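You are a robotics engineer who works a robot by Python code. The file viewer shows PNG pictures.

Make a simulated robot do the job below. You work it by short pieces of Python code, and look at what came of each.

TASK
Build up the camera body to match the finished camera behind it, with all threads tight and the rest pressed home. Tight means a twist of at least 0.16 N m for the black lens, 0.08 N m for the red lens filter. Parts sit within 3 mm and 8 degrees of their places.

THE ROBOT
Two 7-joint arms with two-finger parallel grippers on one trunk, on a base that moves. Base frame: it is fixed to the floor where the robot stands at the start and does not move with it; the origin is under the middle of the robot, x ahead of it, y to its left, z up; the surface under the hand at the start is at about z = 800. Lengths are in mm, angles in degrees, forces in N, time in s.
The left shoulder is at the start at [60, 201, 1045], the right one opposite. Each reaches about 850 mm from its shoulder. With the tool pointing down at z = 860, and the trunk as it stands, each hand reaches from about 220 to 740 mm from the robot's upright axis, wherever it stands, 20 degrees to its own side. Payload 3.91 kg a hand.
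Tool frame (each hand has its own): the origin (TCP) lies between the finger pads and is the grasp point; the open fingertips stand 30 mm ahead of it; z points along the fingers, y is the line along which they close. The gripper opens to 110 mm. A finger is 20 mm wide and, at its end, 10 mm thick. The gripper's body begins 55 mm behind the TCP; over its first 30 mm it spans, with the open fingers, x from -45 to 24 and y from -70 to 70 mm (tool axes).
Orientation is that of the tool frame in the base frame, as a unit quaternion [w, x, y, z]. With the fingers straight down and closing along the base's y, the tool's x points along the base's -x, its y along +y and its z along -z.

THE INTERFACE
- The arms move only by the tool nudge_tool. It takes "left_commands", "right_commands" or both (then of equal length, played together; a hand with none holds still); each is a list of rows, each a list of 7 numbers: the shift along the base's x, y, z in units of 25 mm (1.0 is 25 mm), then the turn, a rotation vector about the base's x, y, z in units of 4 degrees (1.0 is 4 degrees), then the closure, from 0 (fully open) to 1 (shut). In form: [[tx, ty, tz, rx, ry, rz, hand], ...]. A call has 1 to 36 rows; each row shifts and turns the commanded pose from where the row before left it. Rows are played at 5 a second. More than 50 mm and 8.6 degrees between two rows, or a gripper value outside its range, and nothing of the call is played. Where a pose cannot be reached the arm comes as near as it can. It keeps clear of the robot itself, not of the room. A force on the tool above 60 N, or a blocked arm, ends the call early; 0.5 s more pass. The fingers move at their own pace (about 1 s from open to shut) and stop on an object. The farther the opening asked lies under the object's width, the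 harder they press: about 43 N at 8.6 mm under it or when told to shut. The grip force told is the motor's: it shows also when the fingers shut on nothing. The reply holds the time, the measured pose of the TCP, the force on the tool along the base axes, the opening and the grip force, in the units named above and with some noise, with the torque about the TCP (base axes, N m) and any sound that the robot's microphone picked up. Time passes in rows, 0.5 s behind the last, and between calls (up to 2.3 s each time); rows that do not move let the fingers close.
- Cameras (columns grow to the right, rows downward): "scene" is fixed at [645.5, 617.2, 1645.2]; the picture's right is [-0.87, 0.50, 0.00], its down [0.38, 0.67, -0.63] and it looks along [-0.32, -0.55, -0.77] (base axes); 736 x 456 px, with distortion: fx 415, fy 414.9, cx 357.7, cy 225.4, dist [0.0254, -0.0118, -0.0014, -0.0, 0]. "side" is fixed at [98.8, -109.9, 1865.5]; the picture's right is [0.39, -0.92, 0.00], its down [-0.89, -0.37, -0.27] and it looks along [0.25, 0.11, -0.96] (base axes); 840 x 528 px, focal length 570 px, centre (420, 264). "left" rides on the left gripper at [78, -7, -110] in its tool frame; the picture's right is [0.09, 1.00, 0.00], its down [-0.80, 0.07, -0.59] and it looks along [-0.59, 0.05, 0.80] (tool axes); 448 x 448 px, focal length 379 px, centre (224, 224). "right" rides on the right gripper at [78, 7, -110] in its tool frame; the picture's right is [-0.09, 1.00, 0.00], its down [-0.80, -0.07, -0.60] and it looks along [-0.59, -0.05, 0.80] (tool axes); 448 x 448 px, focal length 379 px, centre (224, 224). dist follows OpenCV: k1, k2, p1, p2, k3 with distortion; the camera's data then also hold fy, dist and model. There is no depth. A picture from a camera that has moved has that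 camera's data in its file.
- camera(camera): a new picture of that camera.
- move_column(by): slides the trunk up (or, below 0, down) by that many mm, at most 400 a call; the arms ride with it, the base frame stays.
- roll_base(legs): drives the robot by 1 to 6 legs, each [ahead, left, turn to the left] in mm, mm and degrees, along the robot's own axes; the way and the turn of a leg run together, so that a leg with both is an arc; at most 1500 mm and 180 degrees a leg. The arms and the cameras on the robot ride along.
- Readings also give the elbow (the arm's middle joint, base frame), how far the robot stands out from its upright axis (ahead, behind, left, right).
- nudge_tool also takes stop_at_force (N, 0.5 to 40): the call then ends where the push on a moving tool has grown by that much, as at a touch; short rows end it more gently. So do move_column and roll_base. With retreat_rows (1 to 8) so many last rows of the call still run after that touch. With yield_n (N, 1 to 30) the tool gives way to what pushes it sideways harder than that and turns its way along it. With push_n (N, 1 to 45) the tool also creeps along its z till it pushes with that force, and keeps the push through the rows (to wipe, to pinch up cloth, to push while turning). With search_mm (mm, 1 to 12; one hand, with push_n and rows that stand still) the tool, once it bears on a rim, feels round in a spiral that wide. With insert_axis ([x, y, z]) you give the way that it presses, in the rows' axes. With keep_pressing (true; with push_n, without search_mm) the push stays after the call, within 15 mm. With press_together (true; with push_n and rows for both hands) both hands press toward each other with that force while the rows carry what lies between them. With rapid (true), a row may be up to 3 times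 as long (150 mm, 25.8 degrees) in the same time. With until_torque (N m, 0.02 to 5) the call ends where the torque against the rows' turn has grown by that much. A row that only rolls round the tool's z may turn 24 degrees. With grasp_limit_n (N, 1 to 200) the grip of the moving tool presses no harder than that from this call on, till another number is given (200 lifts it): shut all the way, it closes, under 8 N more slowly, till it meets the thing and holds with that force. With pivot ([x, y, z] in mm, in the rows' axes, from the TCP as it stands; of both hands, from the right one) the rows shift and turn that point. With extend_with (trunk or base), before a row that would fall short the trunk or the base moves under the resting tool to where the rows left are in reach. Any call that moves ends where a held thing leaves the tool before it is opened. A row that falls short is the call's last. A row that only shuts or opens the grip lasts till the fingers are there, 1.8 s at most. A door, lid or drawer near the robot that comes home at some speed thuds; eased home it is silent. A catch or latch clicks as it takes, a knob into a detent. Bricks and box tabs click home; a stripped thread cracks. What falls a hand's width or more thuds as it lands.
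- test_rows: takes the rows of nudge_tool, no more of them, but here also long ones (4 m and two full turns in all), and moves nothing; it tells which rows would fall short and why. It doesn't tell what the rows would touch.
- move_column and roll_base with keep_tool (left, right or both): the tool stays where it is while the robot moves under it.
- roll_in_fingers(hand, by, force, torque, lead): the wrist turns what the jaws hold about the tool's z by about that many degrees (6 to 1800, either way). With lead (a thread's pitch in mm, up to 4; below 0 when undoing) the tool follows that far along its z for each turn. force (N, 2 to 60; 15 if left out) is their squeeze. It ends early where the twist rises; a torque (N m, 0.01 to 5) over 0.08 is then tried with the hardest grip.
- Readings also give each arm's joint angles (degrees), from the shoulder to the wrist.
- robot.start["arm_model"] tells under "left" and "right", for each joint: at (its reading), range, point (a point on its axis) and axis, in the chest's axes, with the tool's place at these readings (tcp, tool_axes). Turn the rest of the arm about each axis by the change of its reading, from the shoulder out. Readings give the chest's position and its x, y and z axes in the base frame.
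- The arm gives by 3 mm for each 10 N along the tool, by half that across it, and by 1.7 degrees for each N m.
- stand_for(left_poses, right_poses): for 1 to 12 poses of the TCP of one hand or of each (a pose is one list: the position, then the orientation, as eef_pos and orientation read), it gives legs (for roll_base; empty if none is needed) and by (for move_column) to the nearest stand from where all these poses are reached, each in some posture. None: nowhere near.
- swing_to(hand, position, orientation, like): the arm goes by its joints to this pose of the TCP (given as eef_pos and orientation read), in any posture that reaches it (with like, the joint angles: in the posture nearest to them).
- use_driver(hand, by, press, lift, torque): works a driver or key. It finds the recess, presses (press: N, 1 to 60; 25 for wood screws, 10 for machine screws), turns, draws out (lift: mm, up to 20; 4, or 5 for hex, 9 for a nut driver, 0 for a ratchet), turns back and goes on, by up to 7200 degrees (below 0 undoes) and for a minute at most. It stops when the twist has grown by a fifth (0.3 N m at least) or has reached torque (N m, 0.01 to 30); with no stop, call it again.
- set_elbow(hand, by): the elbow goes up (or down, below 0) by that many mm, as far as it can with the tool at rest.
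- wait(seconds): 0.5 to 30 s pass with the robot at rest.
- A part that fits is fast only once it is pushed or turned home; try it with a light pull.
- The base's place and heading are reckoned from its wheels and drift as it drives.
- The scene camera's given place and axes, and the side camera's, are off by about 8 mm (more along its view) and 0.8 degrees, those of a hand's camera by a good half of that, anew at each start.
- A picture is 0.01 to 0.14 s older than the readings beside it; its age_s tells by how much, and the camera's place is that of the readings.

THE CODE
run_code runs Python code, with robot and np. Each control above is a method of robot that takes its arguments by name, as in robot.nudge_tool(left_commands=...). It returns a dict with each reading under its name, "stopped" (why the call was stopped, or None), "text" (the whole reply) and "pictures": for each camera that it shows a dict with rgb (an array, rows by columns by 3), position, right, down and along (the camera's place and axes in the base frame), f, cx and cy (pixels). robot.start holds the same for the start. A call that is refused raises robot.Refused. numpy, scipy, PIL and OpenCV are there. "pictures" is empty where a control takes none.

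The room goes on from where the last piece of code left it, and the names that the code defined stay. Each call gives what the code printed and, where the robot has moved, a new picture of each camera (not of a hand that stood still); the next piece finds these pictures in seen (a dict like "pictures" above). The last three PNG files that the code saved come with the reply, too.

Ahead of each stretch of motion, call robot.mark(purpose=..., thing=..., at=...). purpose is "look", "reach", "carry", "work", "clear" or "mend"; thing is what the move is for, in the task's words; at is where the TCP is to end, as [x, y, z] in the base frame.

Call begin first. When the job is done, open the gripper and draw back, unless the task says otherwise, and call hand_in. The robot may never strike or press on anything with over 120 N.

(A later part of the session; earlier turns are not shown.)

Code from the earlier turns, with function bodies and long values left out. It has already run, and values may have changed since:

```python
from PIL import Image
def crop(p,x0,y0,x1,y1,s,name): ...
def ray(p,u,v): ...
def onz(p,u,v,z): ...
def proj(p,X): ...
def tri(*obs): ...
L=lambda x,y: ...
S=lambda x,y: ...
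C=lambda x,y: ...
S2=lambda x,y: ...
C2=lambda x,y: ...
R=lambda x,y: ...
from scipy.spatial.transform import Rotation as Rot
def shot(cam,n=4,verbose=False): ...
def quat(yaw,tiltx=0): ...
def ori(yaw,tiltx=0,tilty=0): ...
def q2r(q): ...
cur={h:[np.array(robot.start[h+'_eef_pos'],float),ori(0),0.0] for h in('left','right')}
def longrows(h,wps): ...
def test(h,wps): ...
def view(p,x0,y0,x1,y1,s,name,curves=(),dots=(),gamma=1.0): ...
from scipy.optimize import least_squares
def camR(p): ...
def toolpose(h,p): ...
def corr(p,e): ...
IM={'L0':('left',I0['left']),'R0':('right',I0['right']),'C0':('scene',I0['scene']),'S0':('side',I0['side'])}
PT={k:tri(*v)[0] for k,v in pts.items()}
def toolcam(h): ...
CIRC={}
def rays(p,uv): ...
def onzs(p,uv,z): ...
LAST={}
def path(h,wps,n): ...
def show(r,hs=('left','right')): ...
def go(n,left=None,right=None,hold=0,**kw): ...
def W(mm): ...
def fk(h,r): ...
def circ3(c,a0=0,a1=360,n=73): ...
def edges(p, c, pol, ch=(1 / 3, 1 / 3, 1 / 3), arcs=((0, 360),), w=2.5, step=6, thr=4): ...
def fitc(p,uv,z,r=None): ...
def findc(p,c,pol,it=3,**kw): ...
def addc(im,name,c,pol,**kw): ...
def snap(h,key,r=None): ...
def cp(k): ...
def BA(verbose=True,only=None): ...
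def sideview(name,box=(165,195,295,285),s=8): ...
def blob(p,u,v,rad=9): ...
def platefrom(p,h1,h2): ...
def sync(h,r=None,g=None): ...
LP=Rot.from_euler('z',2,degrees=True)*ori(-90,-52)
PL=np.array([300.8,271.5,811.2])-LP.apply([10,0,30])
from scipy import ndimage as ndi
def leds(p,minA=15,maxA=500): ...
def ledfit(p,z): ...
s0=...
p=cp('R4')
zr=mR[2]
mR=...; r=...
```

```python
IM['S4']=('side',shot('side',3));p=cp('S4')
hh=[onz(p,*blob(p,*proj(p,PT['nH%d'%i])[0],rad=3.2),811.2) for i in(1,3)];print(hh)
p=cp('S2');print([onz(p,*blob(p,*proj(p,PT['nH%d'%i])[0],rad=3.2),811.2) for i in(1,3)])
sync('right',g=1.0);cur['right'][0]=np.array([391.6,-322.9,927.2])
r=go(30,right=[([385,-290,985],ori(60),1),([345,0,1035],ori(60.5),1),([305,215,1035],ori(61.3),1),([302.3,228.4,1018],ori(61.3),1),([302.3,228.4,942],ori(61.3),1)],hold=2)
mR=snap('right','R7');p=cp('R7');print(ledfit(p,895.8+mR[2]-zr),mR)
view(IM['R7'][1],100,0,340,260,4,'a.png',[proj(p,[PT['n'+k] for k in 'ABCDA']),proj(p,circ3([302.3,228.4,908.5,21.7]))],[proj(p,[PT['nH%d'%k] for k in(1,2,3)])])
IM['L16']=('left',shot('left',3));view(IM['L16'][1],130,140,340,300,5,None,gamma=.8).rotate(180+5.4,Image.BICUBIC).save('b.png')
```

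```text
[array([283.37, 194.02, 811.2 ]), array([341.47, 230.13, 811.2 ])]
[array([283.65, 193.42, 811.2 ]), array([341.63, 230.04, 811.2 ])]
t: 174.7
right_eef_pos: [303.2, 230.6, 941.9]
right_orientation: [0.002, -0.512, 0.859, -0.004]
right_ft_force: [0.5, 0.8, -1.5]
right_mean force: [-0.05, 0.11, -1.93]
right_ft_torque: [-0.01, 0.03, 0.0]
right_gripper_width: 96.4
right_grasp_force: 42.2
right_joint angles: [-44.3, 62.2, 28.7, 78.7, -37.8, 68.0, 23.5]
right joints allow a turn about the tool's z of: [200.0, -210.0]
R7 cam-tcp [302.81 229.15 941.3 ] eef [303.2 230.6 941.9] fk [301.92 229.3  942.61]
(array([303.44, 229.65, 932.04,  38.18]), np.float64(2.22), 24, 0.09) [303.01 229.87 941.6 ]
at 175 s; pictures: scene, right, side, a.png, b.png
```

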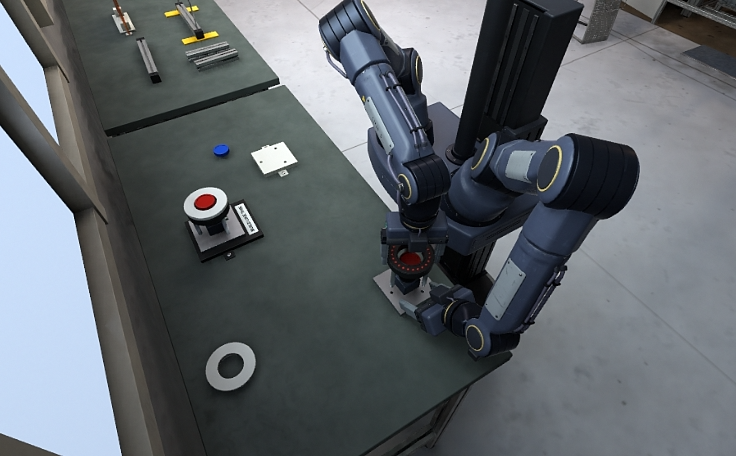

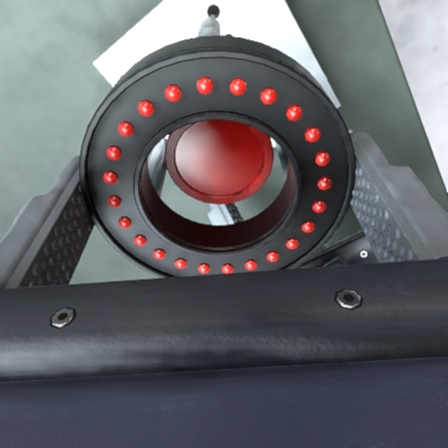

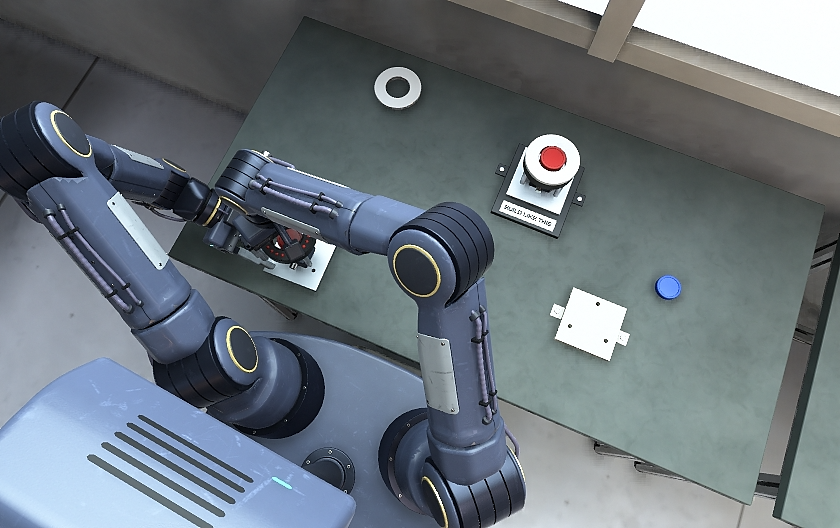

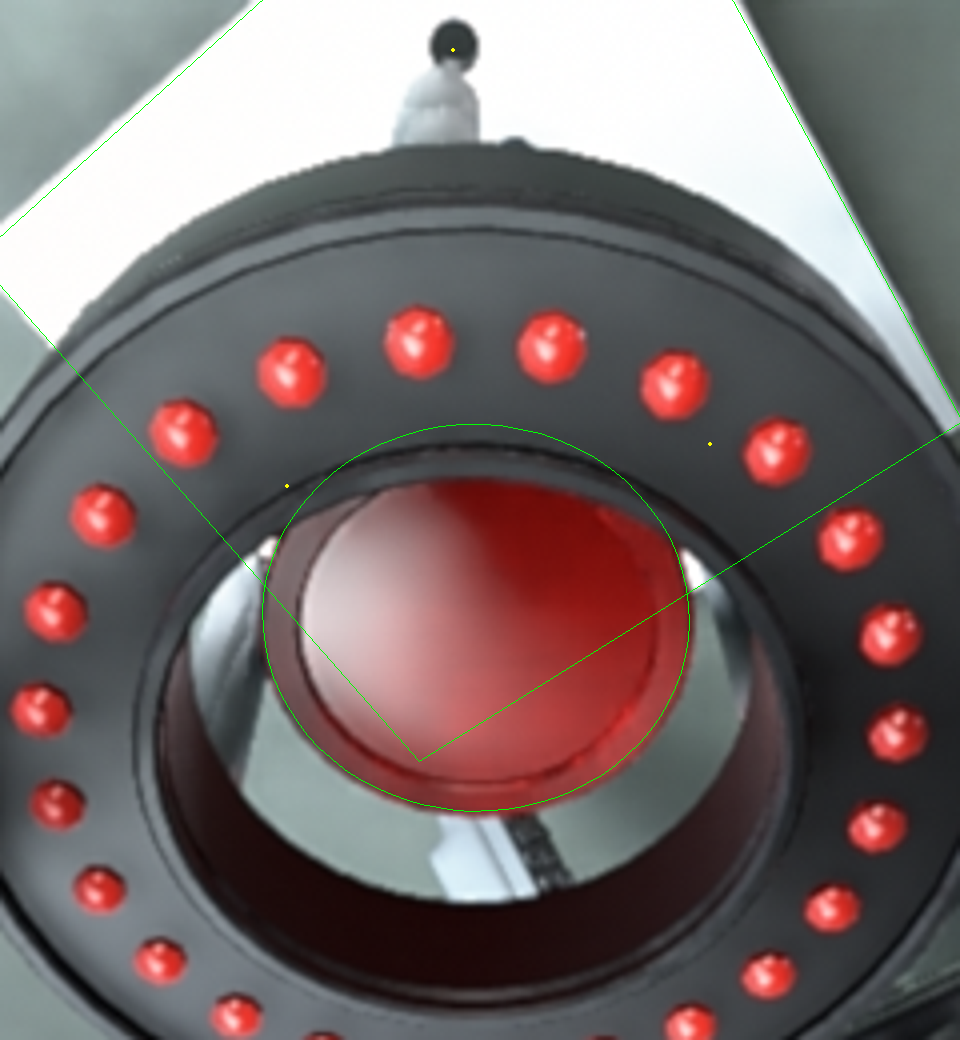

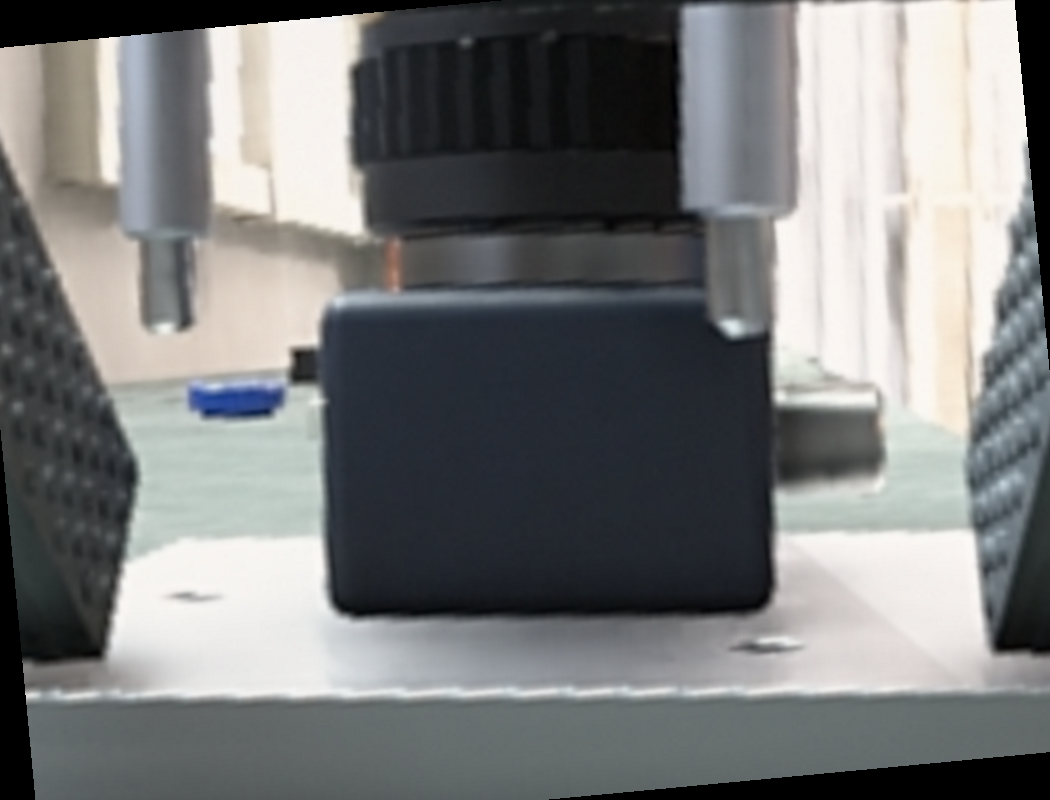

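```python
def unrot(X,Y,box=(130,140,340,300),s=5,th=185.4):
    cx,cy=(box[2]-box[0])*s/2,(box[3]-box[1])*s/2;t=np.radians(th)
    return box[0]+(cx+np.cos(t)*(X-cx)-np.sin(t)*(Y-cy))/s,box[1]+(cy+np.sin(t)*(X-cx)+np.cos(t)*(Y-cy))/s
def ony(p,uv,y):
    o,d=ray(p,*uv);return o+d*(y-o[1])/d[1]
p=cp('L16')
for nm_,q,y in[('H3',(194,597),230),('pin3',(167,328),230),('sh3',(165,234),230),('top3',(163,45),230),('H2',(767,645),262.3),('pin2',(741,331),262.3),('sh2',(740,212),262.3),('top2',(738,15),262.3)]: print(nm_,ony(p,unrot(*q),y))
Rt=q2r(LAST['r']['right_orientation']);print(Rt.apply([0,0,1]),toolpose('right',IM['R7'][1])[1][:,2]*100,toolpose('right',IM['R5'][1])[1][:,2]*100)
p=cp('R7');print('H1',onz(p,*blob(p,213.5,11.3,rad=7),811.2),'pin1',onz(p,100+441/4,(62+25)/4,838),'sh1',onz(p,100+438/4,(72+43)/4,848))
print(findc(p,np.array([302.3,228.4,908.5,21.7]),-1,ch=(1,-1,0),arcs=((-20,140),),w=3)[0])
# full pose of the LED ring
def ledpose(p,c0,ph):
    d=leds(p)[:,:2];X=onzs(p,d,c0[2]);k=abs(np.linalg.norm(X[:,:2]-c0[:2],axis=1)-c0[3])<1;d=d[k];X=X[k]
    a=np.radians(np.round((np.degrees(np.arctan2(X[:,1]-c0[1],X[:,0]-c0[0]))-ph)/15)*15);M=np.c_[38.15*np.cos(a),38.15*np.sin(a),0*a]
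    s=least_squares(lambda x:(proj(p,Rot.from_rotvec(x[3:],degrees=True).apply(M)+x[:3])-d).ravel(),np.r_[c0[:3],0,0,ph]);return s.x
for k,z in(('R4',895.8),('R5',895.8),('R6',917.9),('R7',932)):
    c,ph,_,_=ledfit(cp(k),z);print(k,ledpose(cp(k),c,ph))
```

```text
H3 [341.33 230.   811.5 ]
pin3 [343.59 230.   840.19]
sh3 [343.57 230.   850.15]
top3 [343.32 230.   870.09]
H2 [281.16 262.3  811.79]
pin2 [283.02 262.3  839.1 ]
sh2 [282.96 262.3  849.38]
top2 [282.89 262.3  866.32]
[ 0.01 -0.   -1.  ] [  1.03  -0.38 -99.99] [  -0.33   -0.03 -100.  ]
H1 [283.49 192.9  811.2 ] pin1 [284.98 193.24 838.  ] sh1 [285.83 194.38 848.  ]
[302.33 228.81 908.5   22.07]
R4 [ 393.26 -322.9   895.99   -0.16    0.25    0.19]
R5 [ 393.35 -323.27  895.93   -0.15    0.23    0.18]
R6 [ 392.36 -322.71  917.98   -0.05    0.22    0.11]
R7 [303.29 229.71 932.07  -0.33  -0.57   2.01]
at 175 s; pictures: none, as the robot has not moved
```

```python
def rel(h,d,rot=(0,0,0),w=(.25,.35,.28,.12),g=1.0,hold=0,**kw):
    rows=[[float(x*k/25) for x in d]+[float(x*k/4) for x in rot]+[g] for k in w]+[[0]*6+[g]]*hold
    r=robot.nudge_tool(**{h+'_commands':rows},**kw);show(r,[h]);return r
def lview(name):
    IM['Lx']=('left',shot('left',3));view(IM['Lx'][1],130,140,340,300,5,None,gamma=1).rotate(180+5.4,Image.BICUBIC).save(name)
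r=rel('right',[-1.1,-.9,-24],(.2,.55,-.25))
mR=snap('right','R8');p=cp('R8');c,ph,_,_=ledfit(p,895.8+mR[2]-zr);print(ledpose(p,c,ph))
print(findc(p,np.array([302.3,228.4,908.5,21.7]),-1,ch=(1,-1,0),w=3)[0])
view(IM['R8'][1],130,0,310,260,4,'a.png');lview('b.png')
```

```text
t: 175.9
right_eef_pos: [302.0, 228.6, 917.2]
right_orientation: [0.0, -0.513, 0.859, 0.001]
right_ft_force: [-0.5, -0.1, -1.8]
right_ft_torque: [-0.02, 0.03, -0.01]
right_gripper_width: 96.4
right_grasp_force: 42.6
right_joint angles: [-43.8, 64.0, 27.7, 80.2, -38.5, 64.7, 24.0]
right joints allow a turn about the tool's z of: [200.0, -210.0]
R8 cam-tcp [301.04 227.32 917.78] eef [302.  228.6 917.2] fk [301.32 228.03 918.47]
[301.72 227.82 907.98  -0.12  -0.07   1.98]
[302.08 227.98 908.5   22.29]
at 176 s; pictures: scene, right, side, a.png, b.png
```

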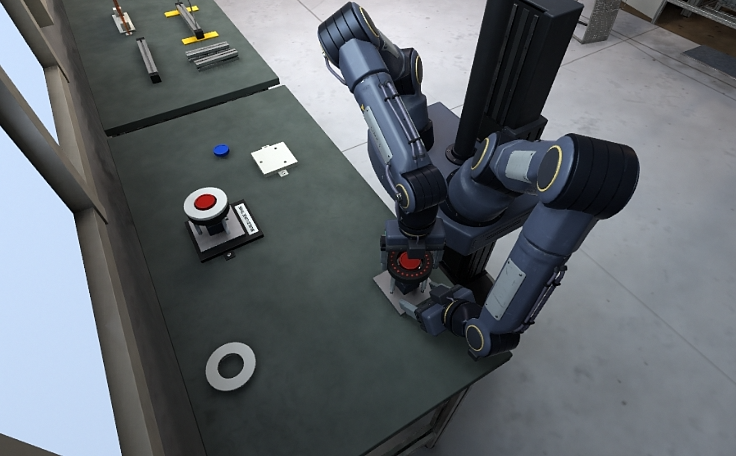

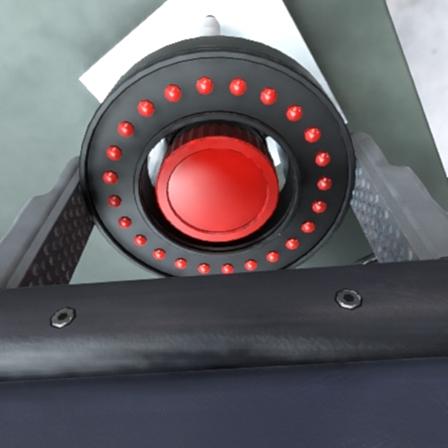

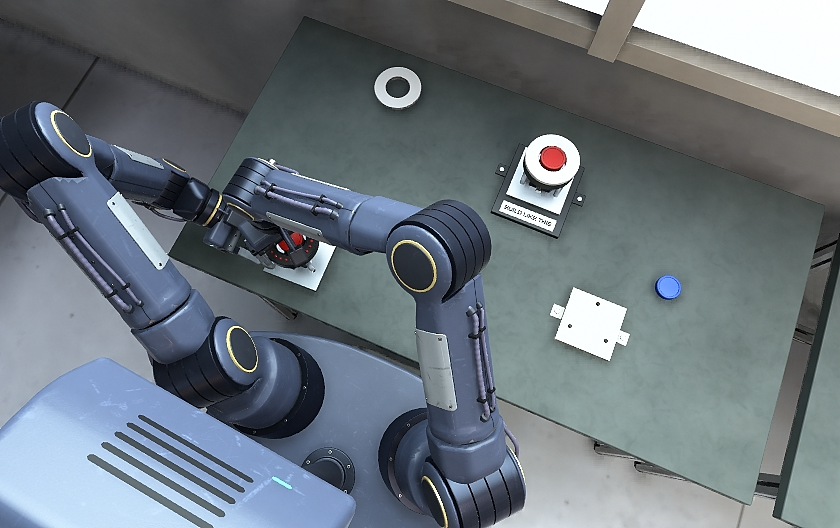

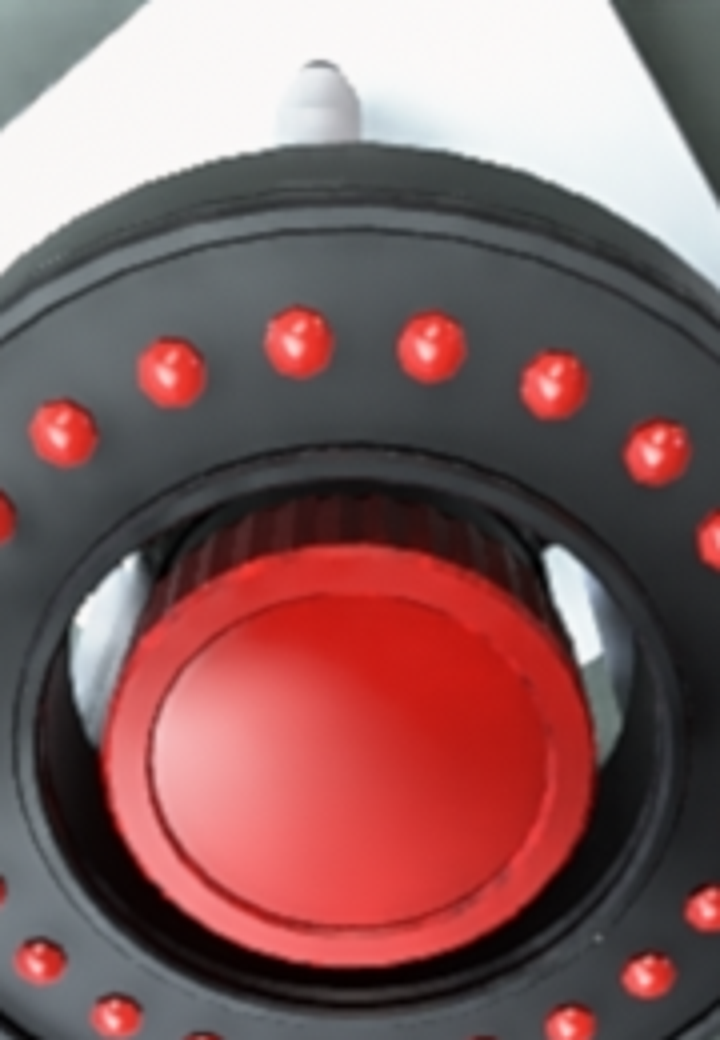

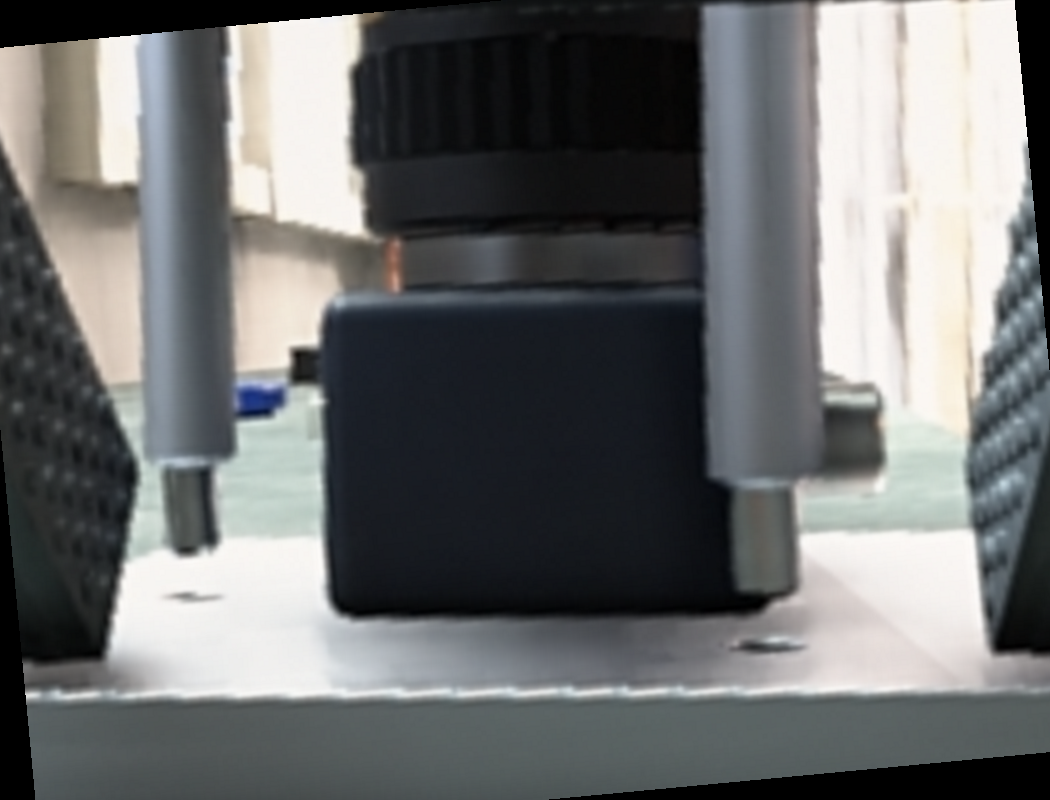

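```python
r=rel('right',[-.1,0,-3],w=(.6,.4),hold=8,push_n=6)
lview('b.png')
```

```text
t: 178.1
right_eef_pos: [301.6, 228.6, 910.9]
right_orientation: [0.001, -0.511, 0.859, -0.002]
right_ft_force: [0.6, -1.6, 3.8]
right_mean force: [1.0, -0.63, 3.37]
right_ft_torque: [-0.09, -0.06, -0.02]
right_gripper_width: 96.4
right_grasp_force: 42.8
right_joint angles: [-44.0, 64.6, 27.2, 80.5, -38.9, 63.8, 24.4]
right joints allow a turn about the tool's z of: [200.0, -210.0]
at 178 s; pictures: scene, right, side, b.png
```

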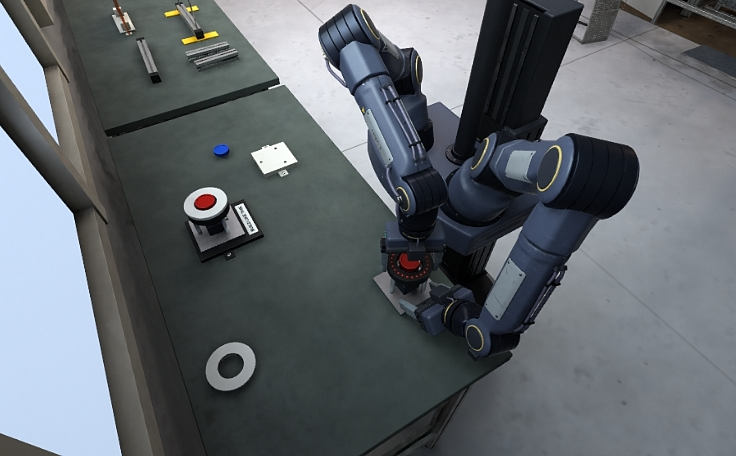

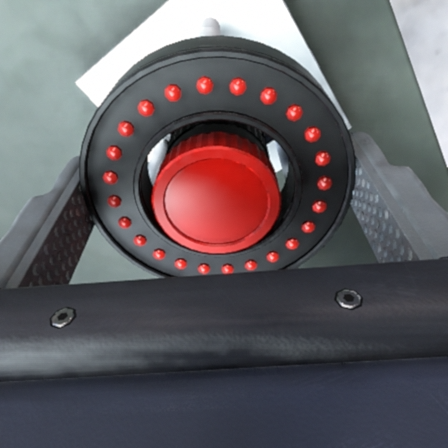

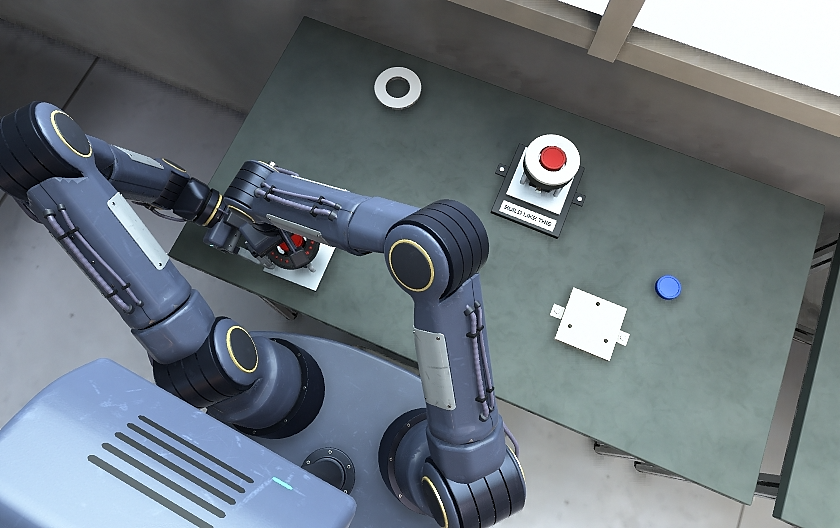

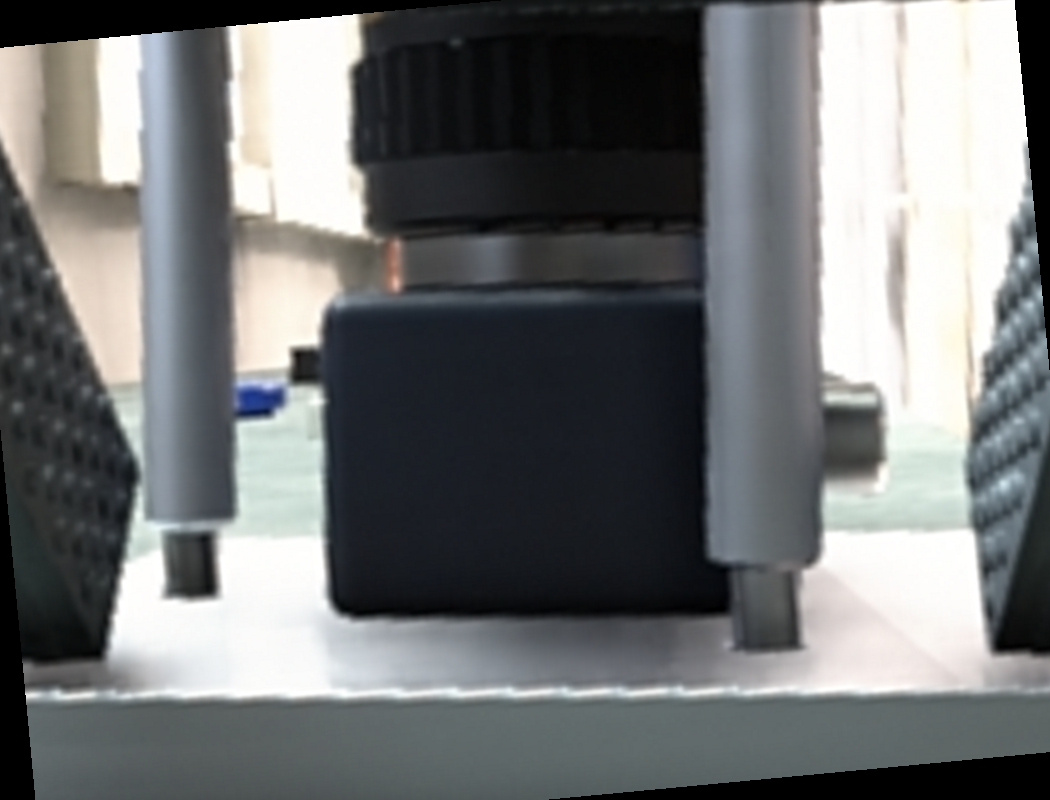

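```python
robot.mark(purpose='work',thing='ring light',at=[301.8,228.5,903])
r=robot.nudge_tool(right_commands=[[0,0,0,0,0,0,1]]*10,push_n=25);show(r)
lview('b.png')
```

```text
t: 180.4
left_eef_pos: [298.9, 288.7, 838.6]
left_orientation: [0.317, 0.624, 0.645, -0.307]
left_ft_force: [-0.2, 0.3, 11.9]
left_mean force: [0.03, 0.15, 11.65]
left_still pressing with: 12
left_ft_torque: [-0.22, -0.02, 0.01]
left_gripper_width: 72.7
left_grasp_force: 0.0
left_joint angles: [40.9, 35.0, -9.1, 115.0, 31.4, 59.7, -161.1]
right_eef_pos: [302.9, 228.2, 903.6]
right_orientation: [0.002, -0.509, 0.861, 0.002]
right_ft_force: [1.1, -4.0, 23.9]
right_mean force: [1.09, -2.84, 17.87]
right_ft_torque: [-0.17, -0.08, -0.09]
right_gripper_width: 96.4
right_grasp_force: 43.0
right_joint angles: [-43.9, 65.3, 26.7, 80.6, -39.1, 62.6, 24.7]
right joints allow a turn about the tool's z of: [200.0, -210.0]
heard: snap
at 180 s; pictures: scene, right, side, b.png
```

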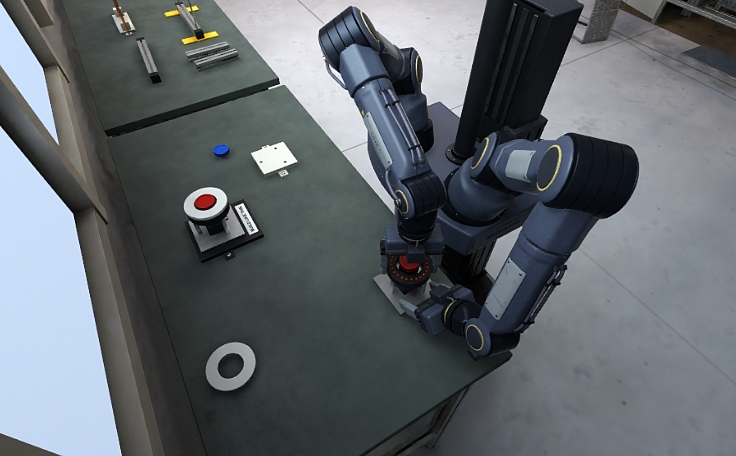

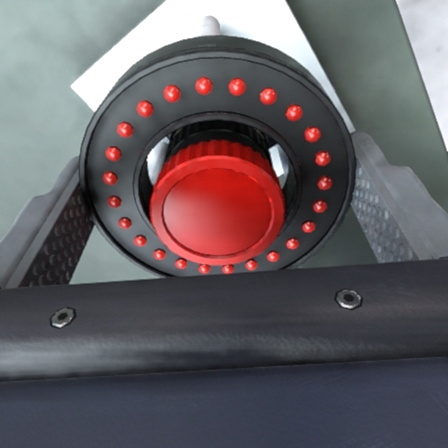

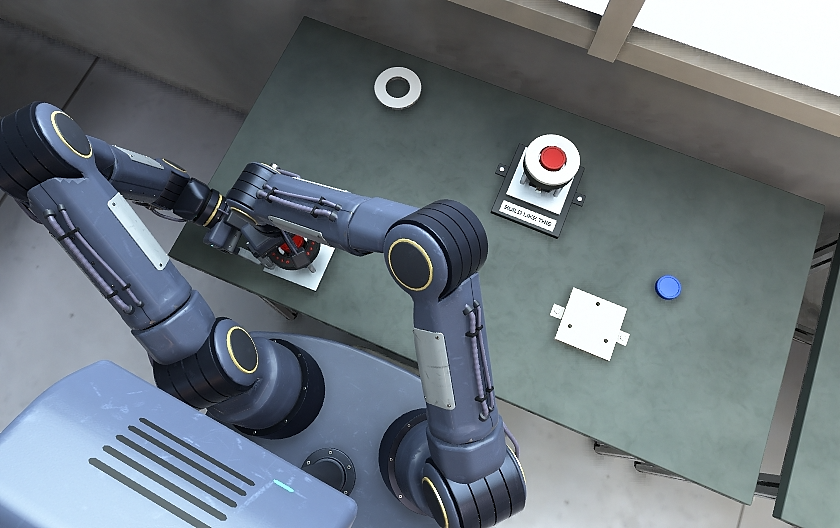

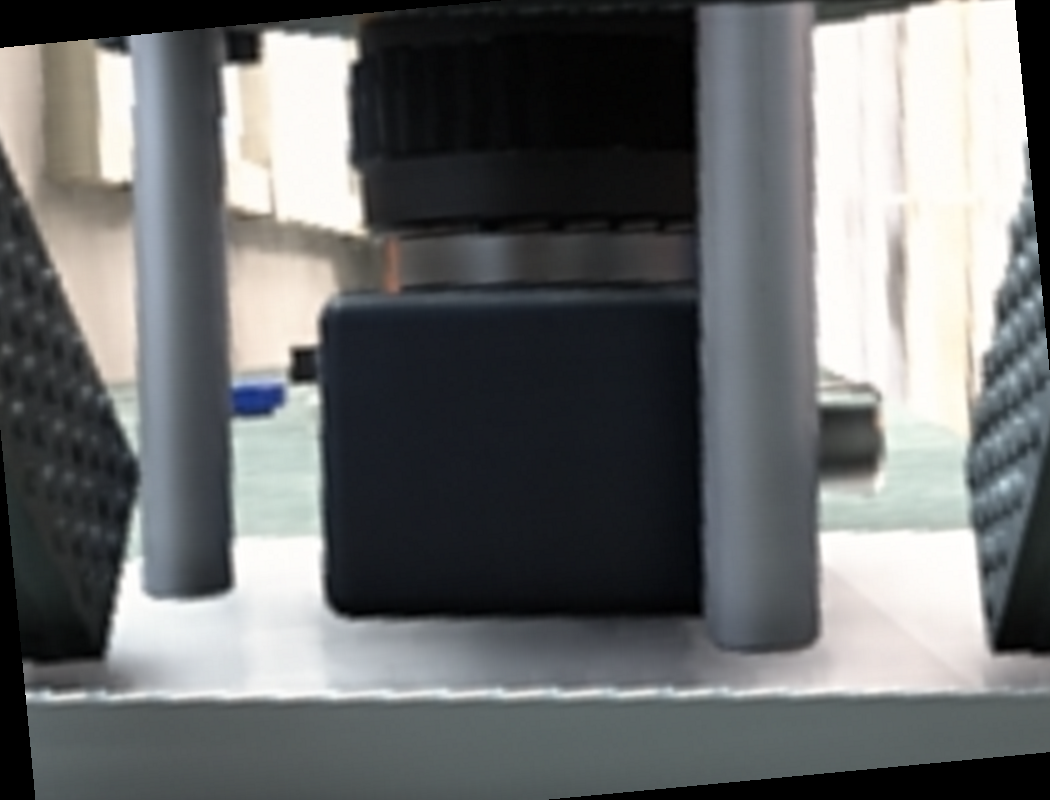

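```python
r=robot.wait(seconds=0.5);f0=r['right_mean force'][2] if 'right_mean force' in r else r['right_ft_force'][2];print(f0,r['right_eef_pos'])
dz=max(0,(f0+1.8))*0.3+1.0 if f0<8 else None
print(dz)
if dz:
    r=rel('right',[0,0,dz],w=(.5,.5),hold=4);print(r['left_mean force'])
    lview('b.png')
```

```text
23.6 [302.9, 228.2, 903.6]
None
at 181 s; pictures: scene, side
```

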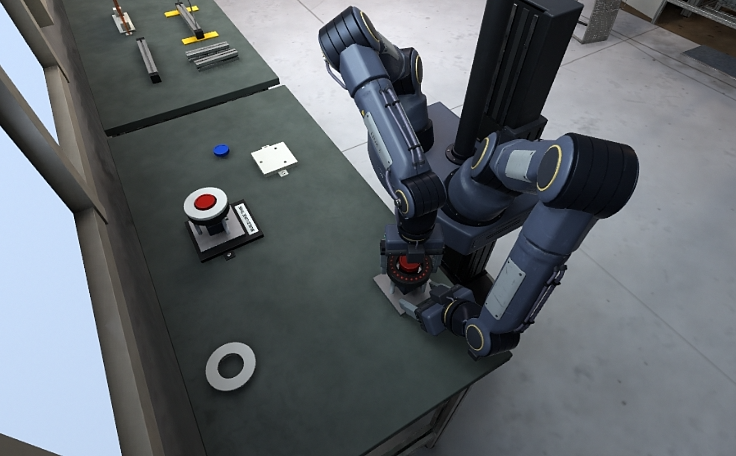

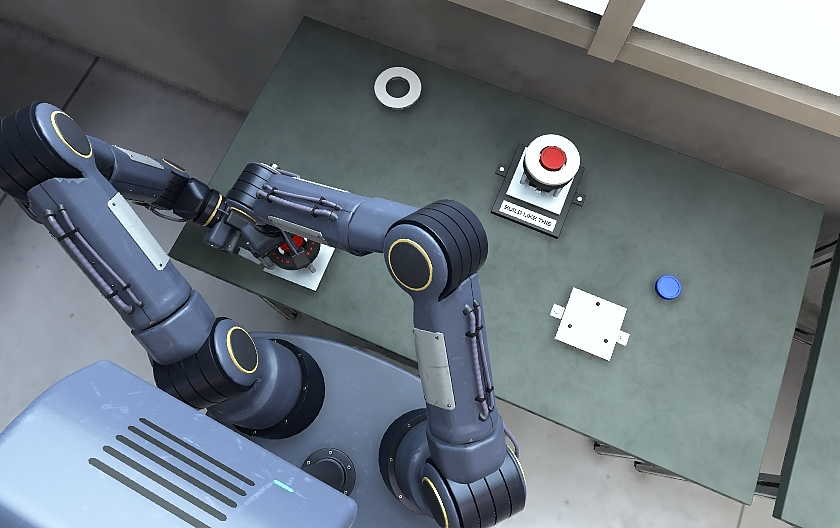

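```python
r=robot.nudge_tool(right_commands=[[0,0,0,0,0,0,1]]*7,push_n=3,insert_axis=[0,0,1]);show(r)
lview('b.png')
```

```text
t: 182.8
left_eef_pos: [299.1, 288.9, 838.6]
left_orientation: [0.318, 0.623, 0.645, -0.307]
left_ft_force: [0.6, 0.5, 13.9]
left_mean force: [-0.05, 0.19, 12.27]
left_still pressing with: 12
left_ft_torque: [-0.23, -0.03, -0.05]
left_gripper_width: 72.7
left_grasp_force: 0.0
left_joint angles: [41.0, 34.9, -9.1, 115.2, 31.4, 59.8, -161.2]
right_eef_pos: [301.5, 227.0, 904.3]
right_orientation: [-0.001, -0.51, 0.86, 0.003]
right_ft_force: [0.8, -2.8, -7.0]
right_mean force: [1.48, -1.2, -3.3]
right_ft_torque: [0.07, -0.06, -0.08]
right_gripper_width: 96.8
right_grasp_force: 42.7
right_joint angles: [-43.9, 64.9, 26.7, 80.9, -38.7, 62.7, 24.4]
right joints allow a turn about the tool's z of: [200.0, -210.0]
at 183 s; pictures: scene, side, b.png
```

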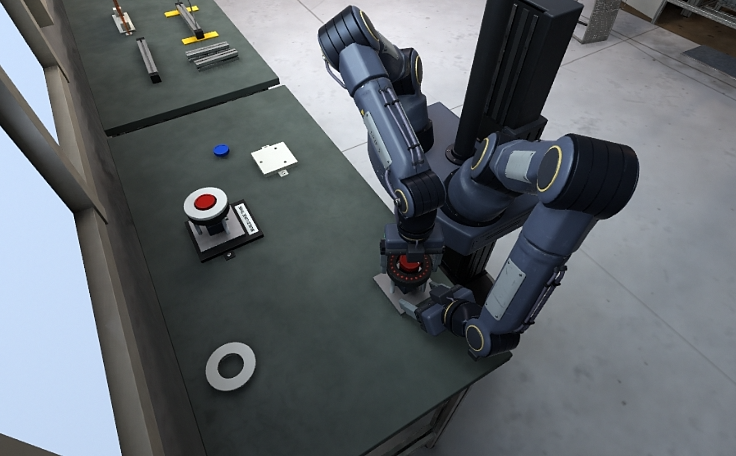

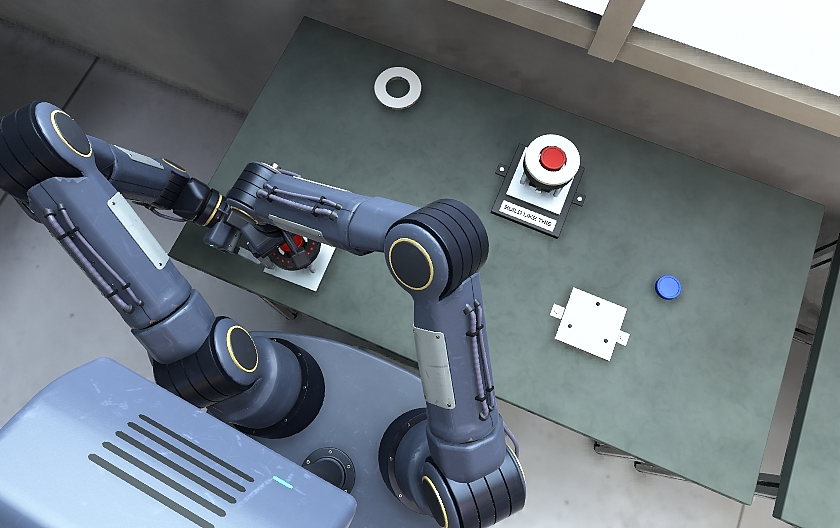

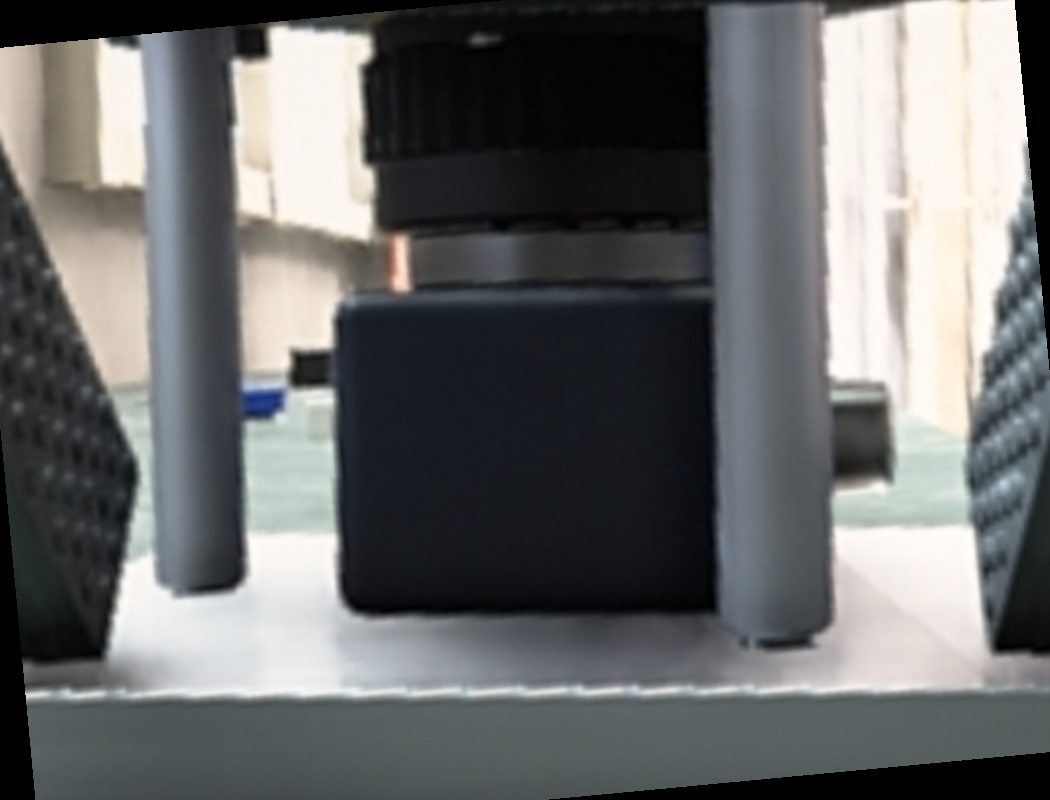

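```python
sync('left',g=W(74));sync('right',g=1.0)
wl=[([302,325,885],LP),([400,400,950],ori(-78,-30)),([600,290,940],ori(-62,-5)),([690,212,890],ori(-60)),([706.3,205,856],ori(-60)),([706.3,205,833],ori(-60))]
wr=[([302,228,965],ori(61)),([340,50,1030],ori(61)),([380,-120,1050],ori(61))]+[([380,-150,1050],ori(61))]*3
t=robot.test_rows(left_commands=longrows('left',wl),right_commands=longrows('right',wr))['text'];print(t)
robot.mark(purpose='clear',thing='ring light',at=[380,-150,1050])
r=robot.nudge_tool(right_commands=[[0,0,-2/25,0,0,0,1],[0,0,0,0,0,0,0]]);show(r)
lview('b.png')
if 'every row' in t and r['right_gripper_width']>107:
    sync('left',g=W(74));sync('right',g=0.0);cur['left'][0][2]-=2
    robot.mark(purpose='reach',thing='white diffuser ring',at=[706.3,205,833])
    r=go(22,left=[(wl[0][0],wl[0][1],W(80))]+[(a,b,0) for a,b in wl[1:5]],right=[([*cur['right'][0][:2],965],ori(61),0),([335,70,1030],ori(61),0),([380,-150,1050],ori(61),0)])
    mL=snap('left','L17');p=cp('L17')
    view(IM['L17'][1],60,20,410,310,3,'a.png',[proj(p,circ3(CIRC[k])) for k in('dout','din')])
```

```text
every row is in reach
t: 184.6
left_eef_pos: [298.7, 289.0, 838.6]
left_orientation: [0.318, 0.623, 0.645, -0.307]
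left_ft_force: [-1.5, 0.1, 12.5]
left_still pressing with: 12
left_ft_torque: [-0.18, -0.04, 0.03]
left_gripper_width: 72.7
left_grasp_force: 0.0
left_joint angles: [40.9, 34.8, -9.1, 115.2, 31.4, 59.6, -161.1]
right_eef_pos: [300.6, 227.6, 901.7]
right_orientation: [-0.002, -0.511, 0.86, 0.002]
right_ft_force: [-0.2, -0.6, -1.1]
right_ft_torque: [0.01, 0.02, -0.01]
right_gripper_width: 109.8
right_grasp_force: 0.0
right_joint angles: [-43.9, 65.1, 26.6, 81.1, -38.7, 62.4, 24.5]
right joints allow a turn about the tool's z of: [200.0, -210.0]
t: 190.2
left_eef_pos: [706.9, 203.7, 853.6]
left_orientation: [-0.004, 0.498, 0.867, 0.003]
left_ft_force: [0.9, -0.2, 0.3]
left_ft_torque: [0.01, -0.04, 0.01]
left_gripper_width: 107.8
left_grasp_force: 0.1
left_joint angles: [-3.0, 82.1, -21.3, 14.5, 0.4, 83.9, -59.8]
right_eef_pos: [381.3, -149.1, 1050.7]
right_orientation: [0.0, -0.506, 0.863, -0.001]
right_ft_force: [-0.2, 0.0, -0.4]
right_ft_torque: [0.03, 0.03, 0.02]
right_gripper_width: 109.8
right_grasp_force: 0.2
right_joint angles: [2.5, 12.6, 27.2, 107.4, -25.5, 71.8, -26.0]
left joints allow a turn about the tool's z of: [110.0, -230.0]
right joints allow a turn about the tool's z of: [200.0, -180.0]
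L17 cam-tcp [707.09 204.55 853.53] eef [706.9 203.7 853.6] fk [704.92 203.39 856.24]
at 190 s; pictures: scene, right, left, side, b.png, a.png
```

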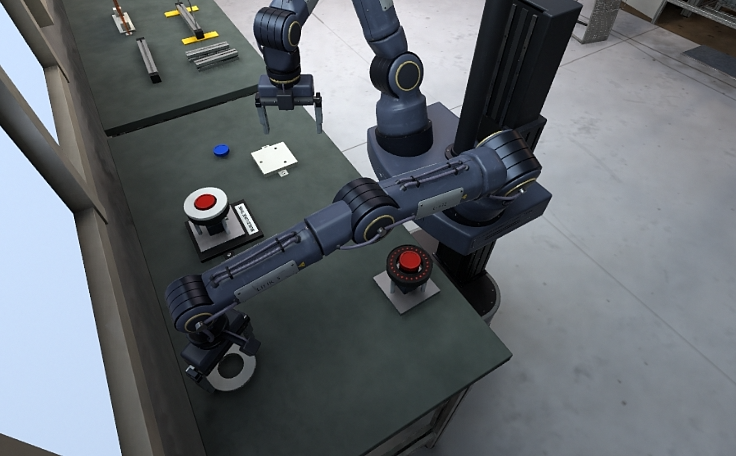

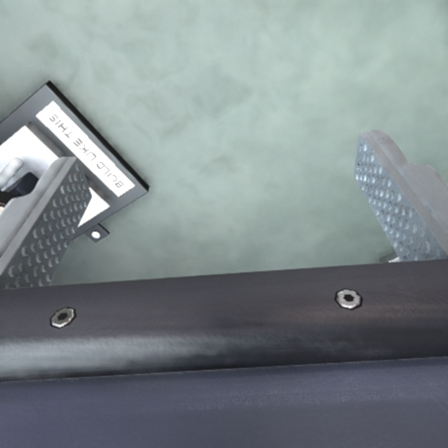

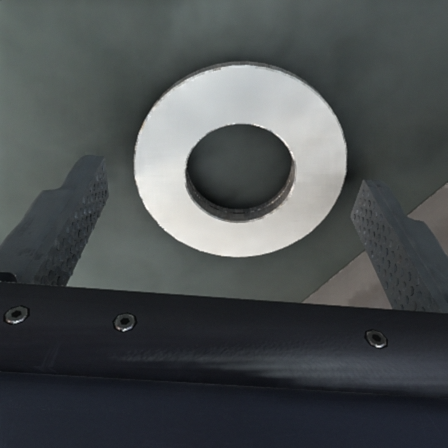

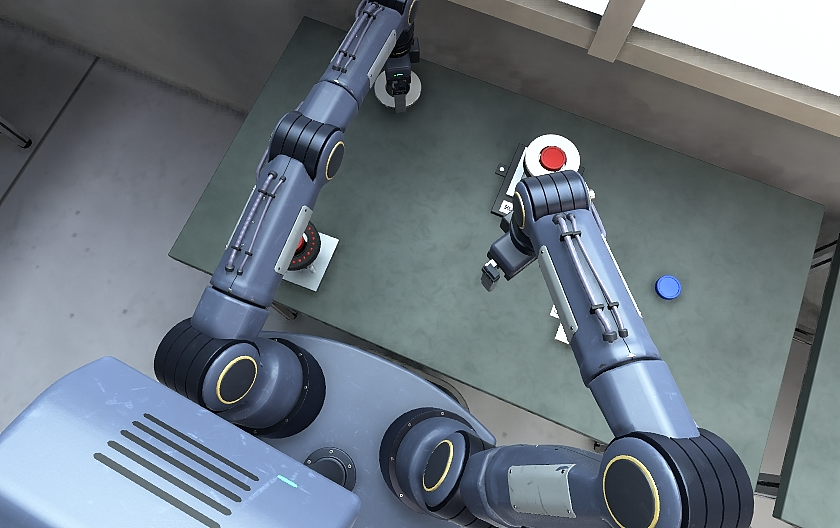

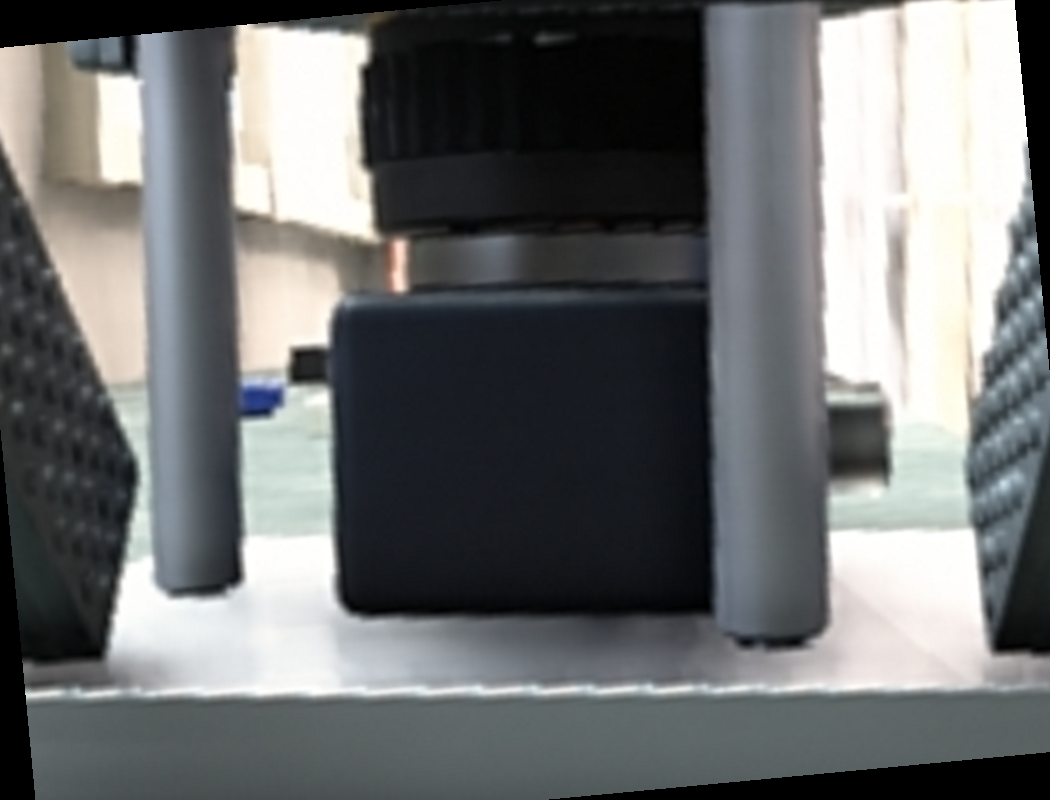

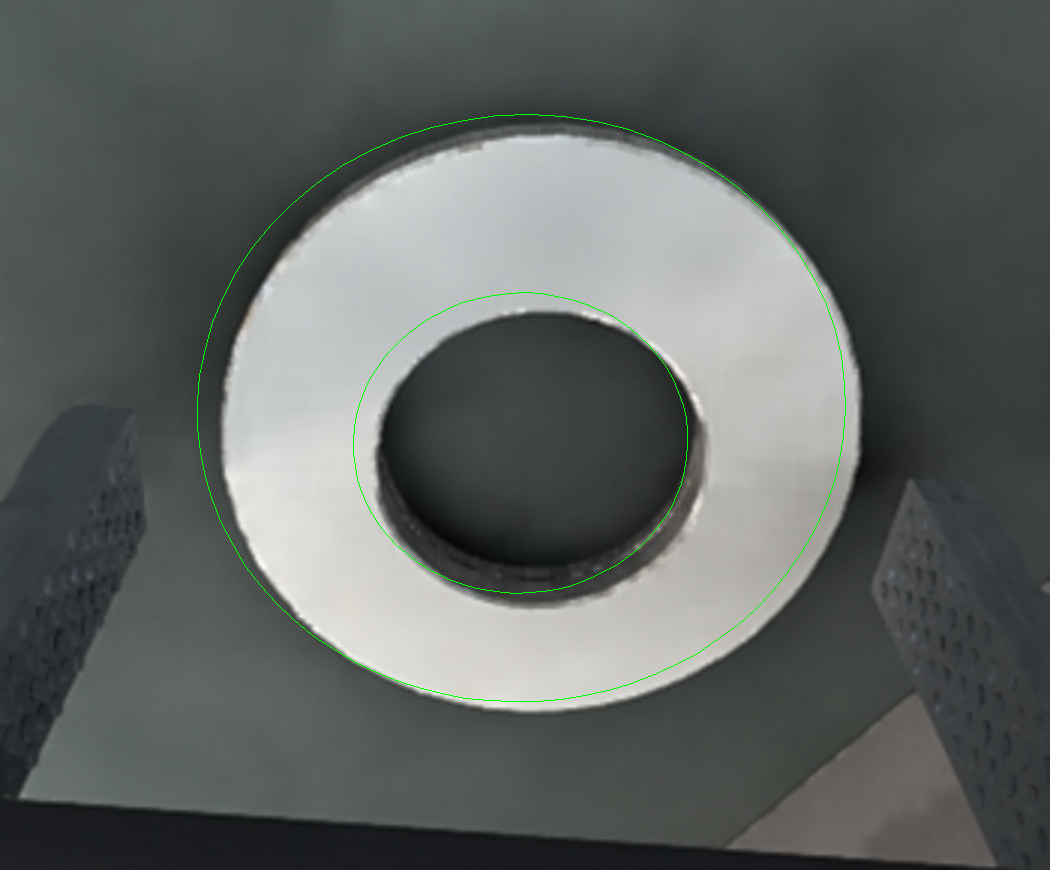

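```python
p=cp('L17')
for z in(809,811,813):
    c0=onz(p,60+540/3,20+462/3,z)
    co,uo,s=findc(p,np.r_[c0,48],-1,w=5);ci,ui,s2=findc(p,np.r_[c0,25],+1,w=5);print(co,ci,s,s2)
co,uo,s=findc(p,np.r_[c0[:2],811,48],-1,w=5);ci,ui,s2=findc(p,np.r_[c0[:2],811,25],+1,w=5)
print(mL,toolpose('left',IM['L17'][1])[1][:,2]*57.3)
view(IM['L17'][1],160,50,320,235,6,'a.png',[proj(p,circ3([*ci[:2],z,25],-100,-60)) for z in(805,801)]+[proj(p,circ3([*co[:2],z,48.3],120,150)) for z in(805,)],gamma=.55)
IM['C6']=('scene',shot('scene',3));p=cp('C6')
print('filter now',findc(p,np.array([301.5,228.4,908.5,22]),-1,ch=(1,0,0),w=2)[0])
view(IM['C6'][1],368,235,448,320,12,'b.png',gamma=.6)
```

```text
[710.79 204.1  809.    48.94] [710.83 203.86 809.    25.45] 0.10046470061744324 0.2482947003205817
[710.09 204.93 811.    48.31] [710.13 204.68 811.    25.13] 0.09919040215923888 0.24563239182231736
[709.39 205.76 813.    47.68] [709.43 205.51 813.    24.8 ] 0.09795470219909175 0.2427001363687836
[707.   204.13 853.57] [ -0.11   0.53 -57.3 ]
filter now [300.89 227.97 908.5   22.01]
at 190 s; pictures: a.png, b.png
```

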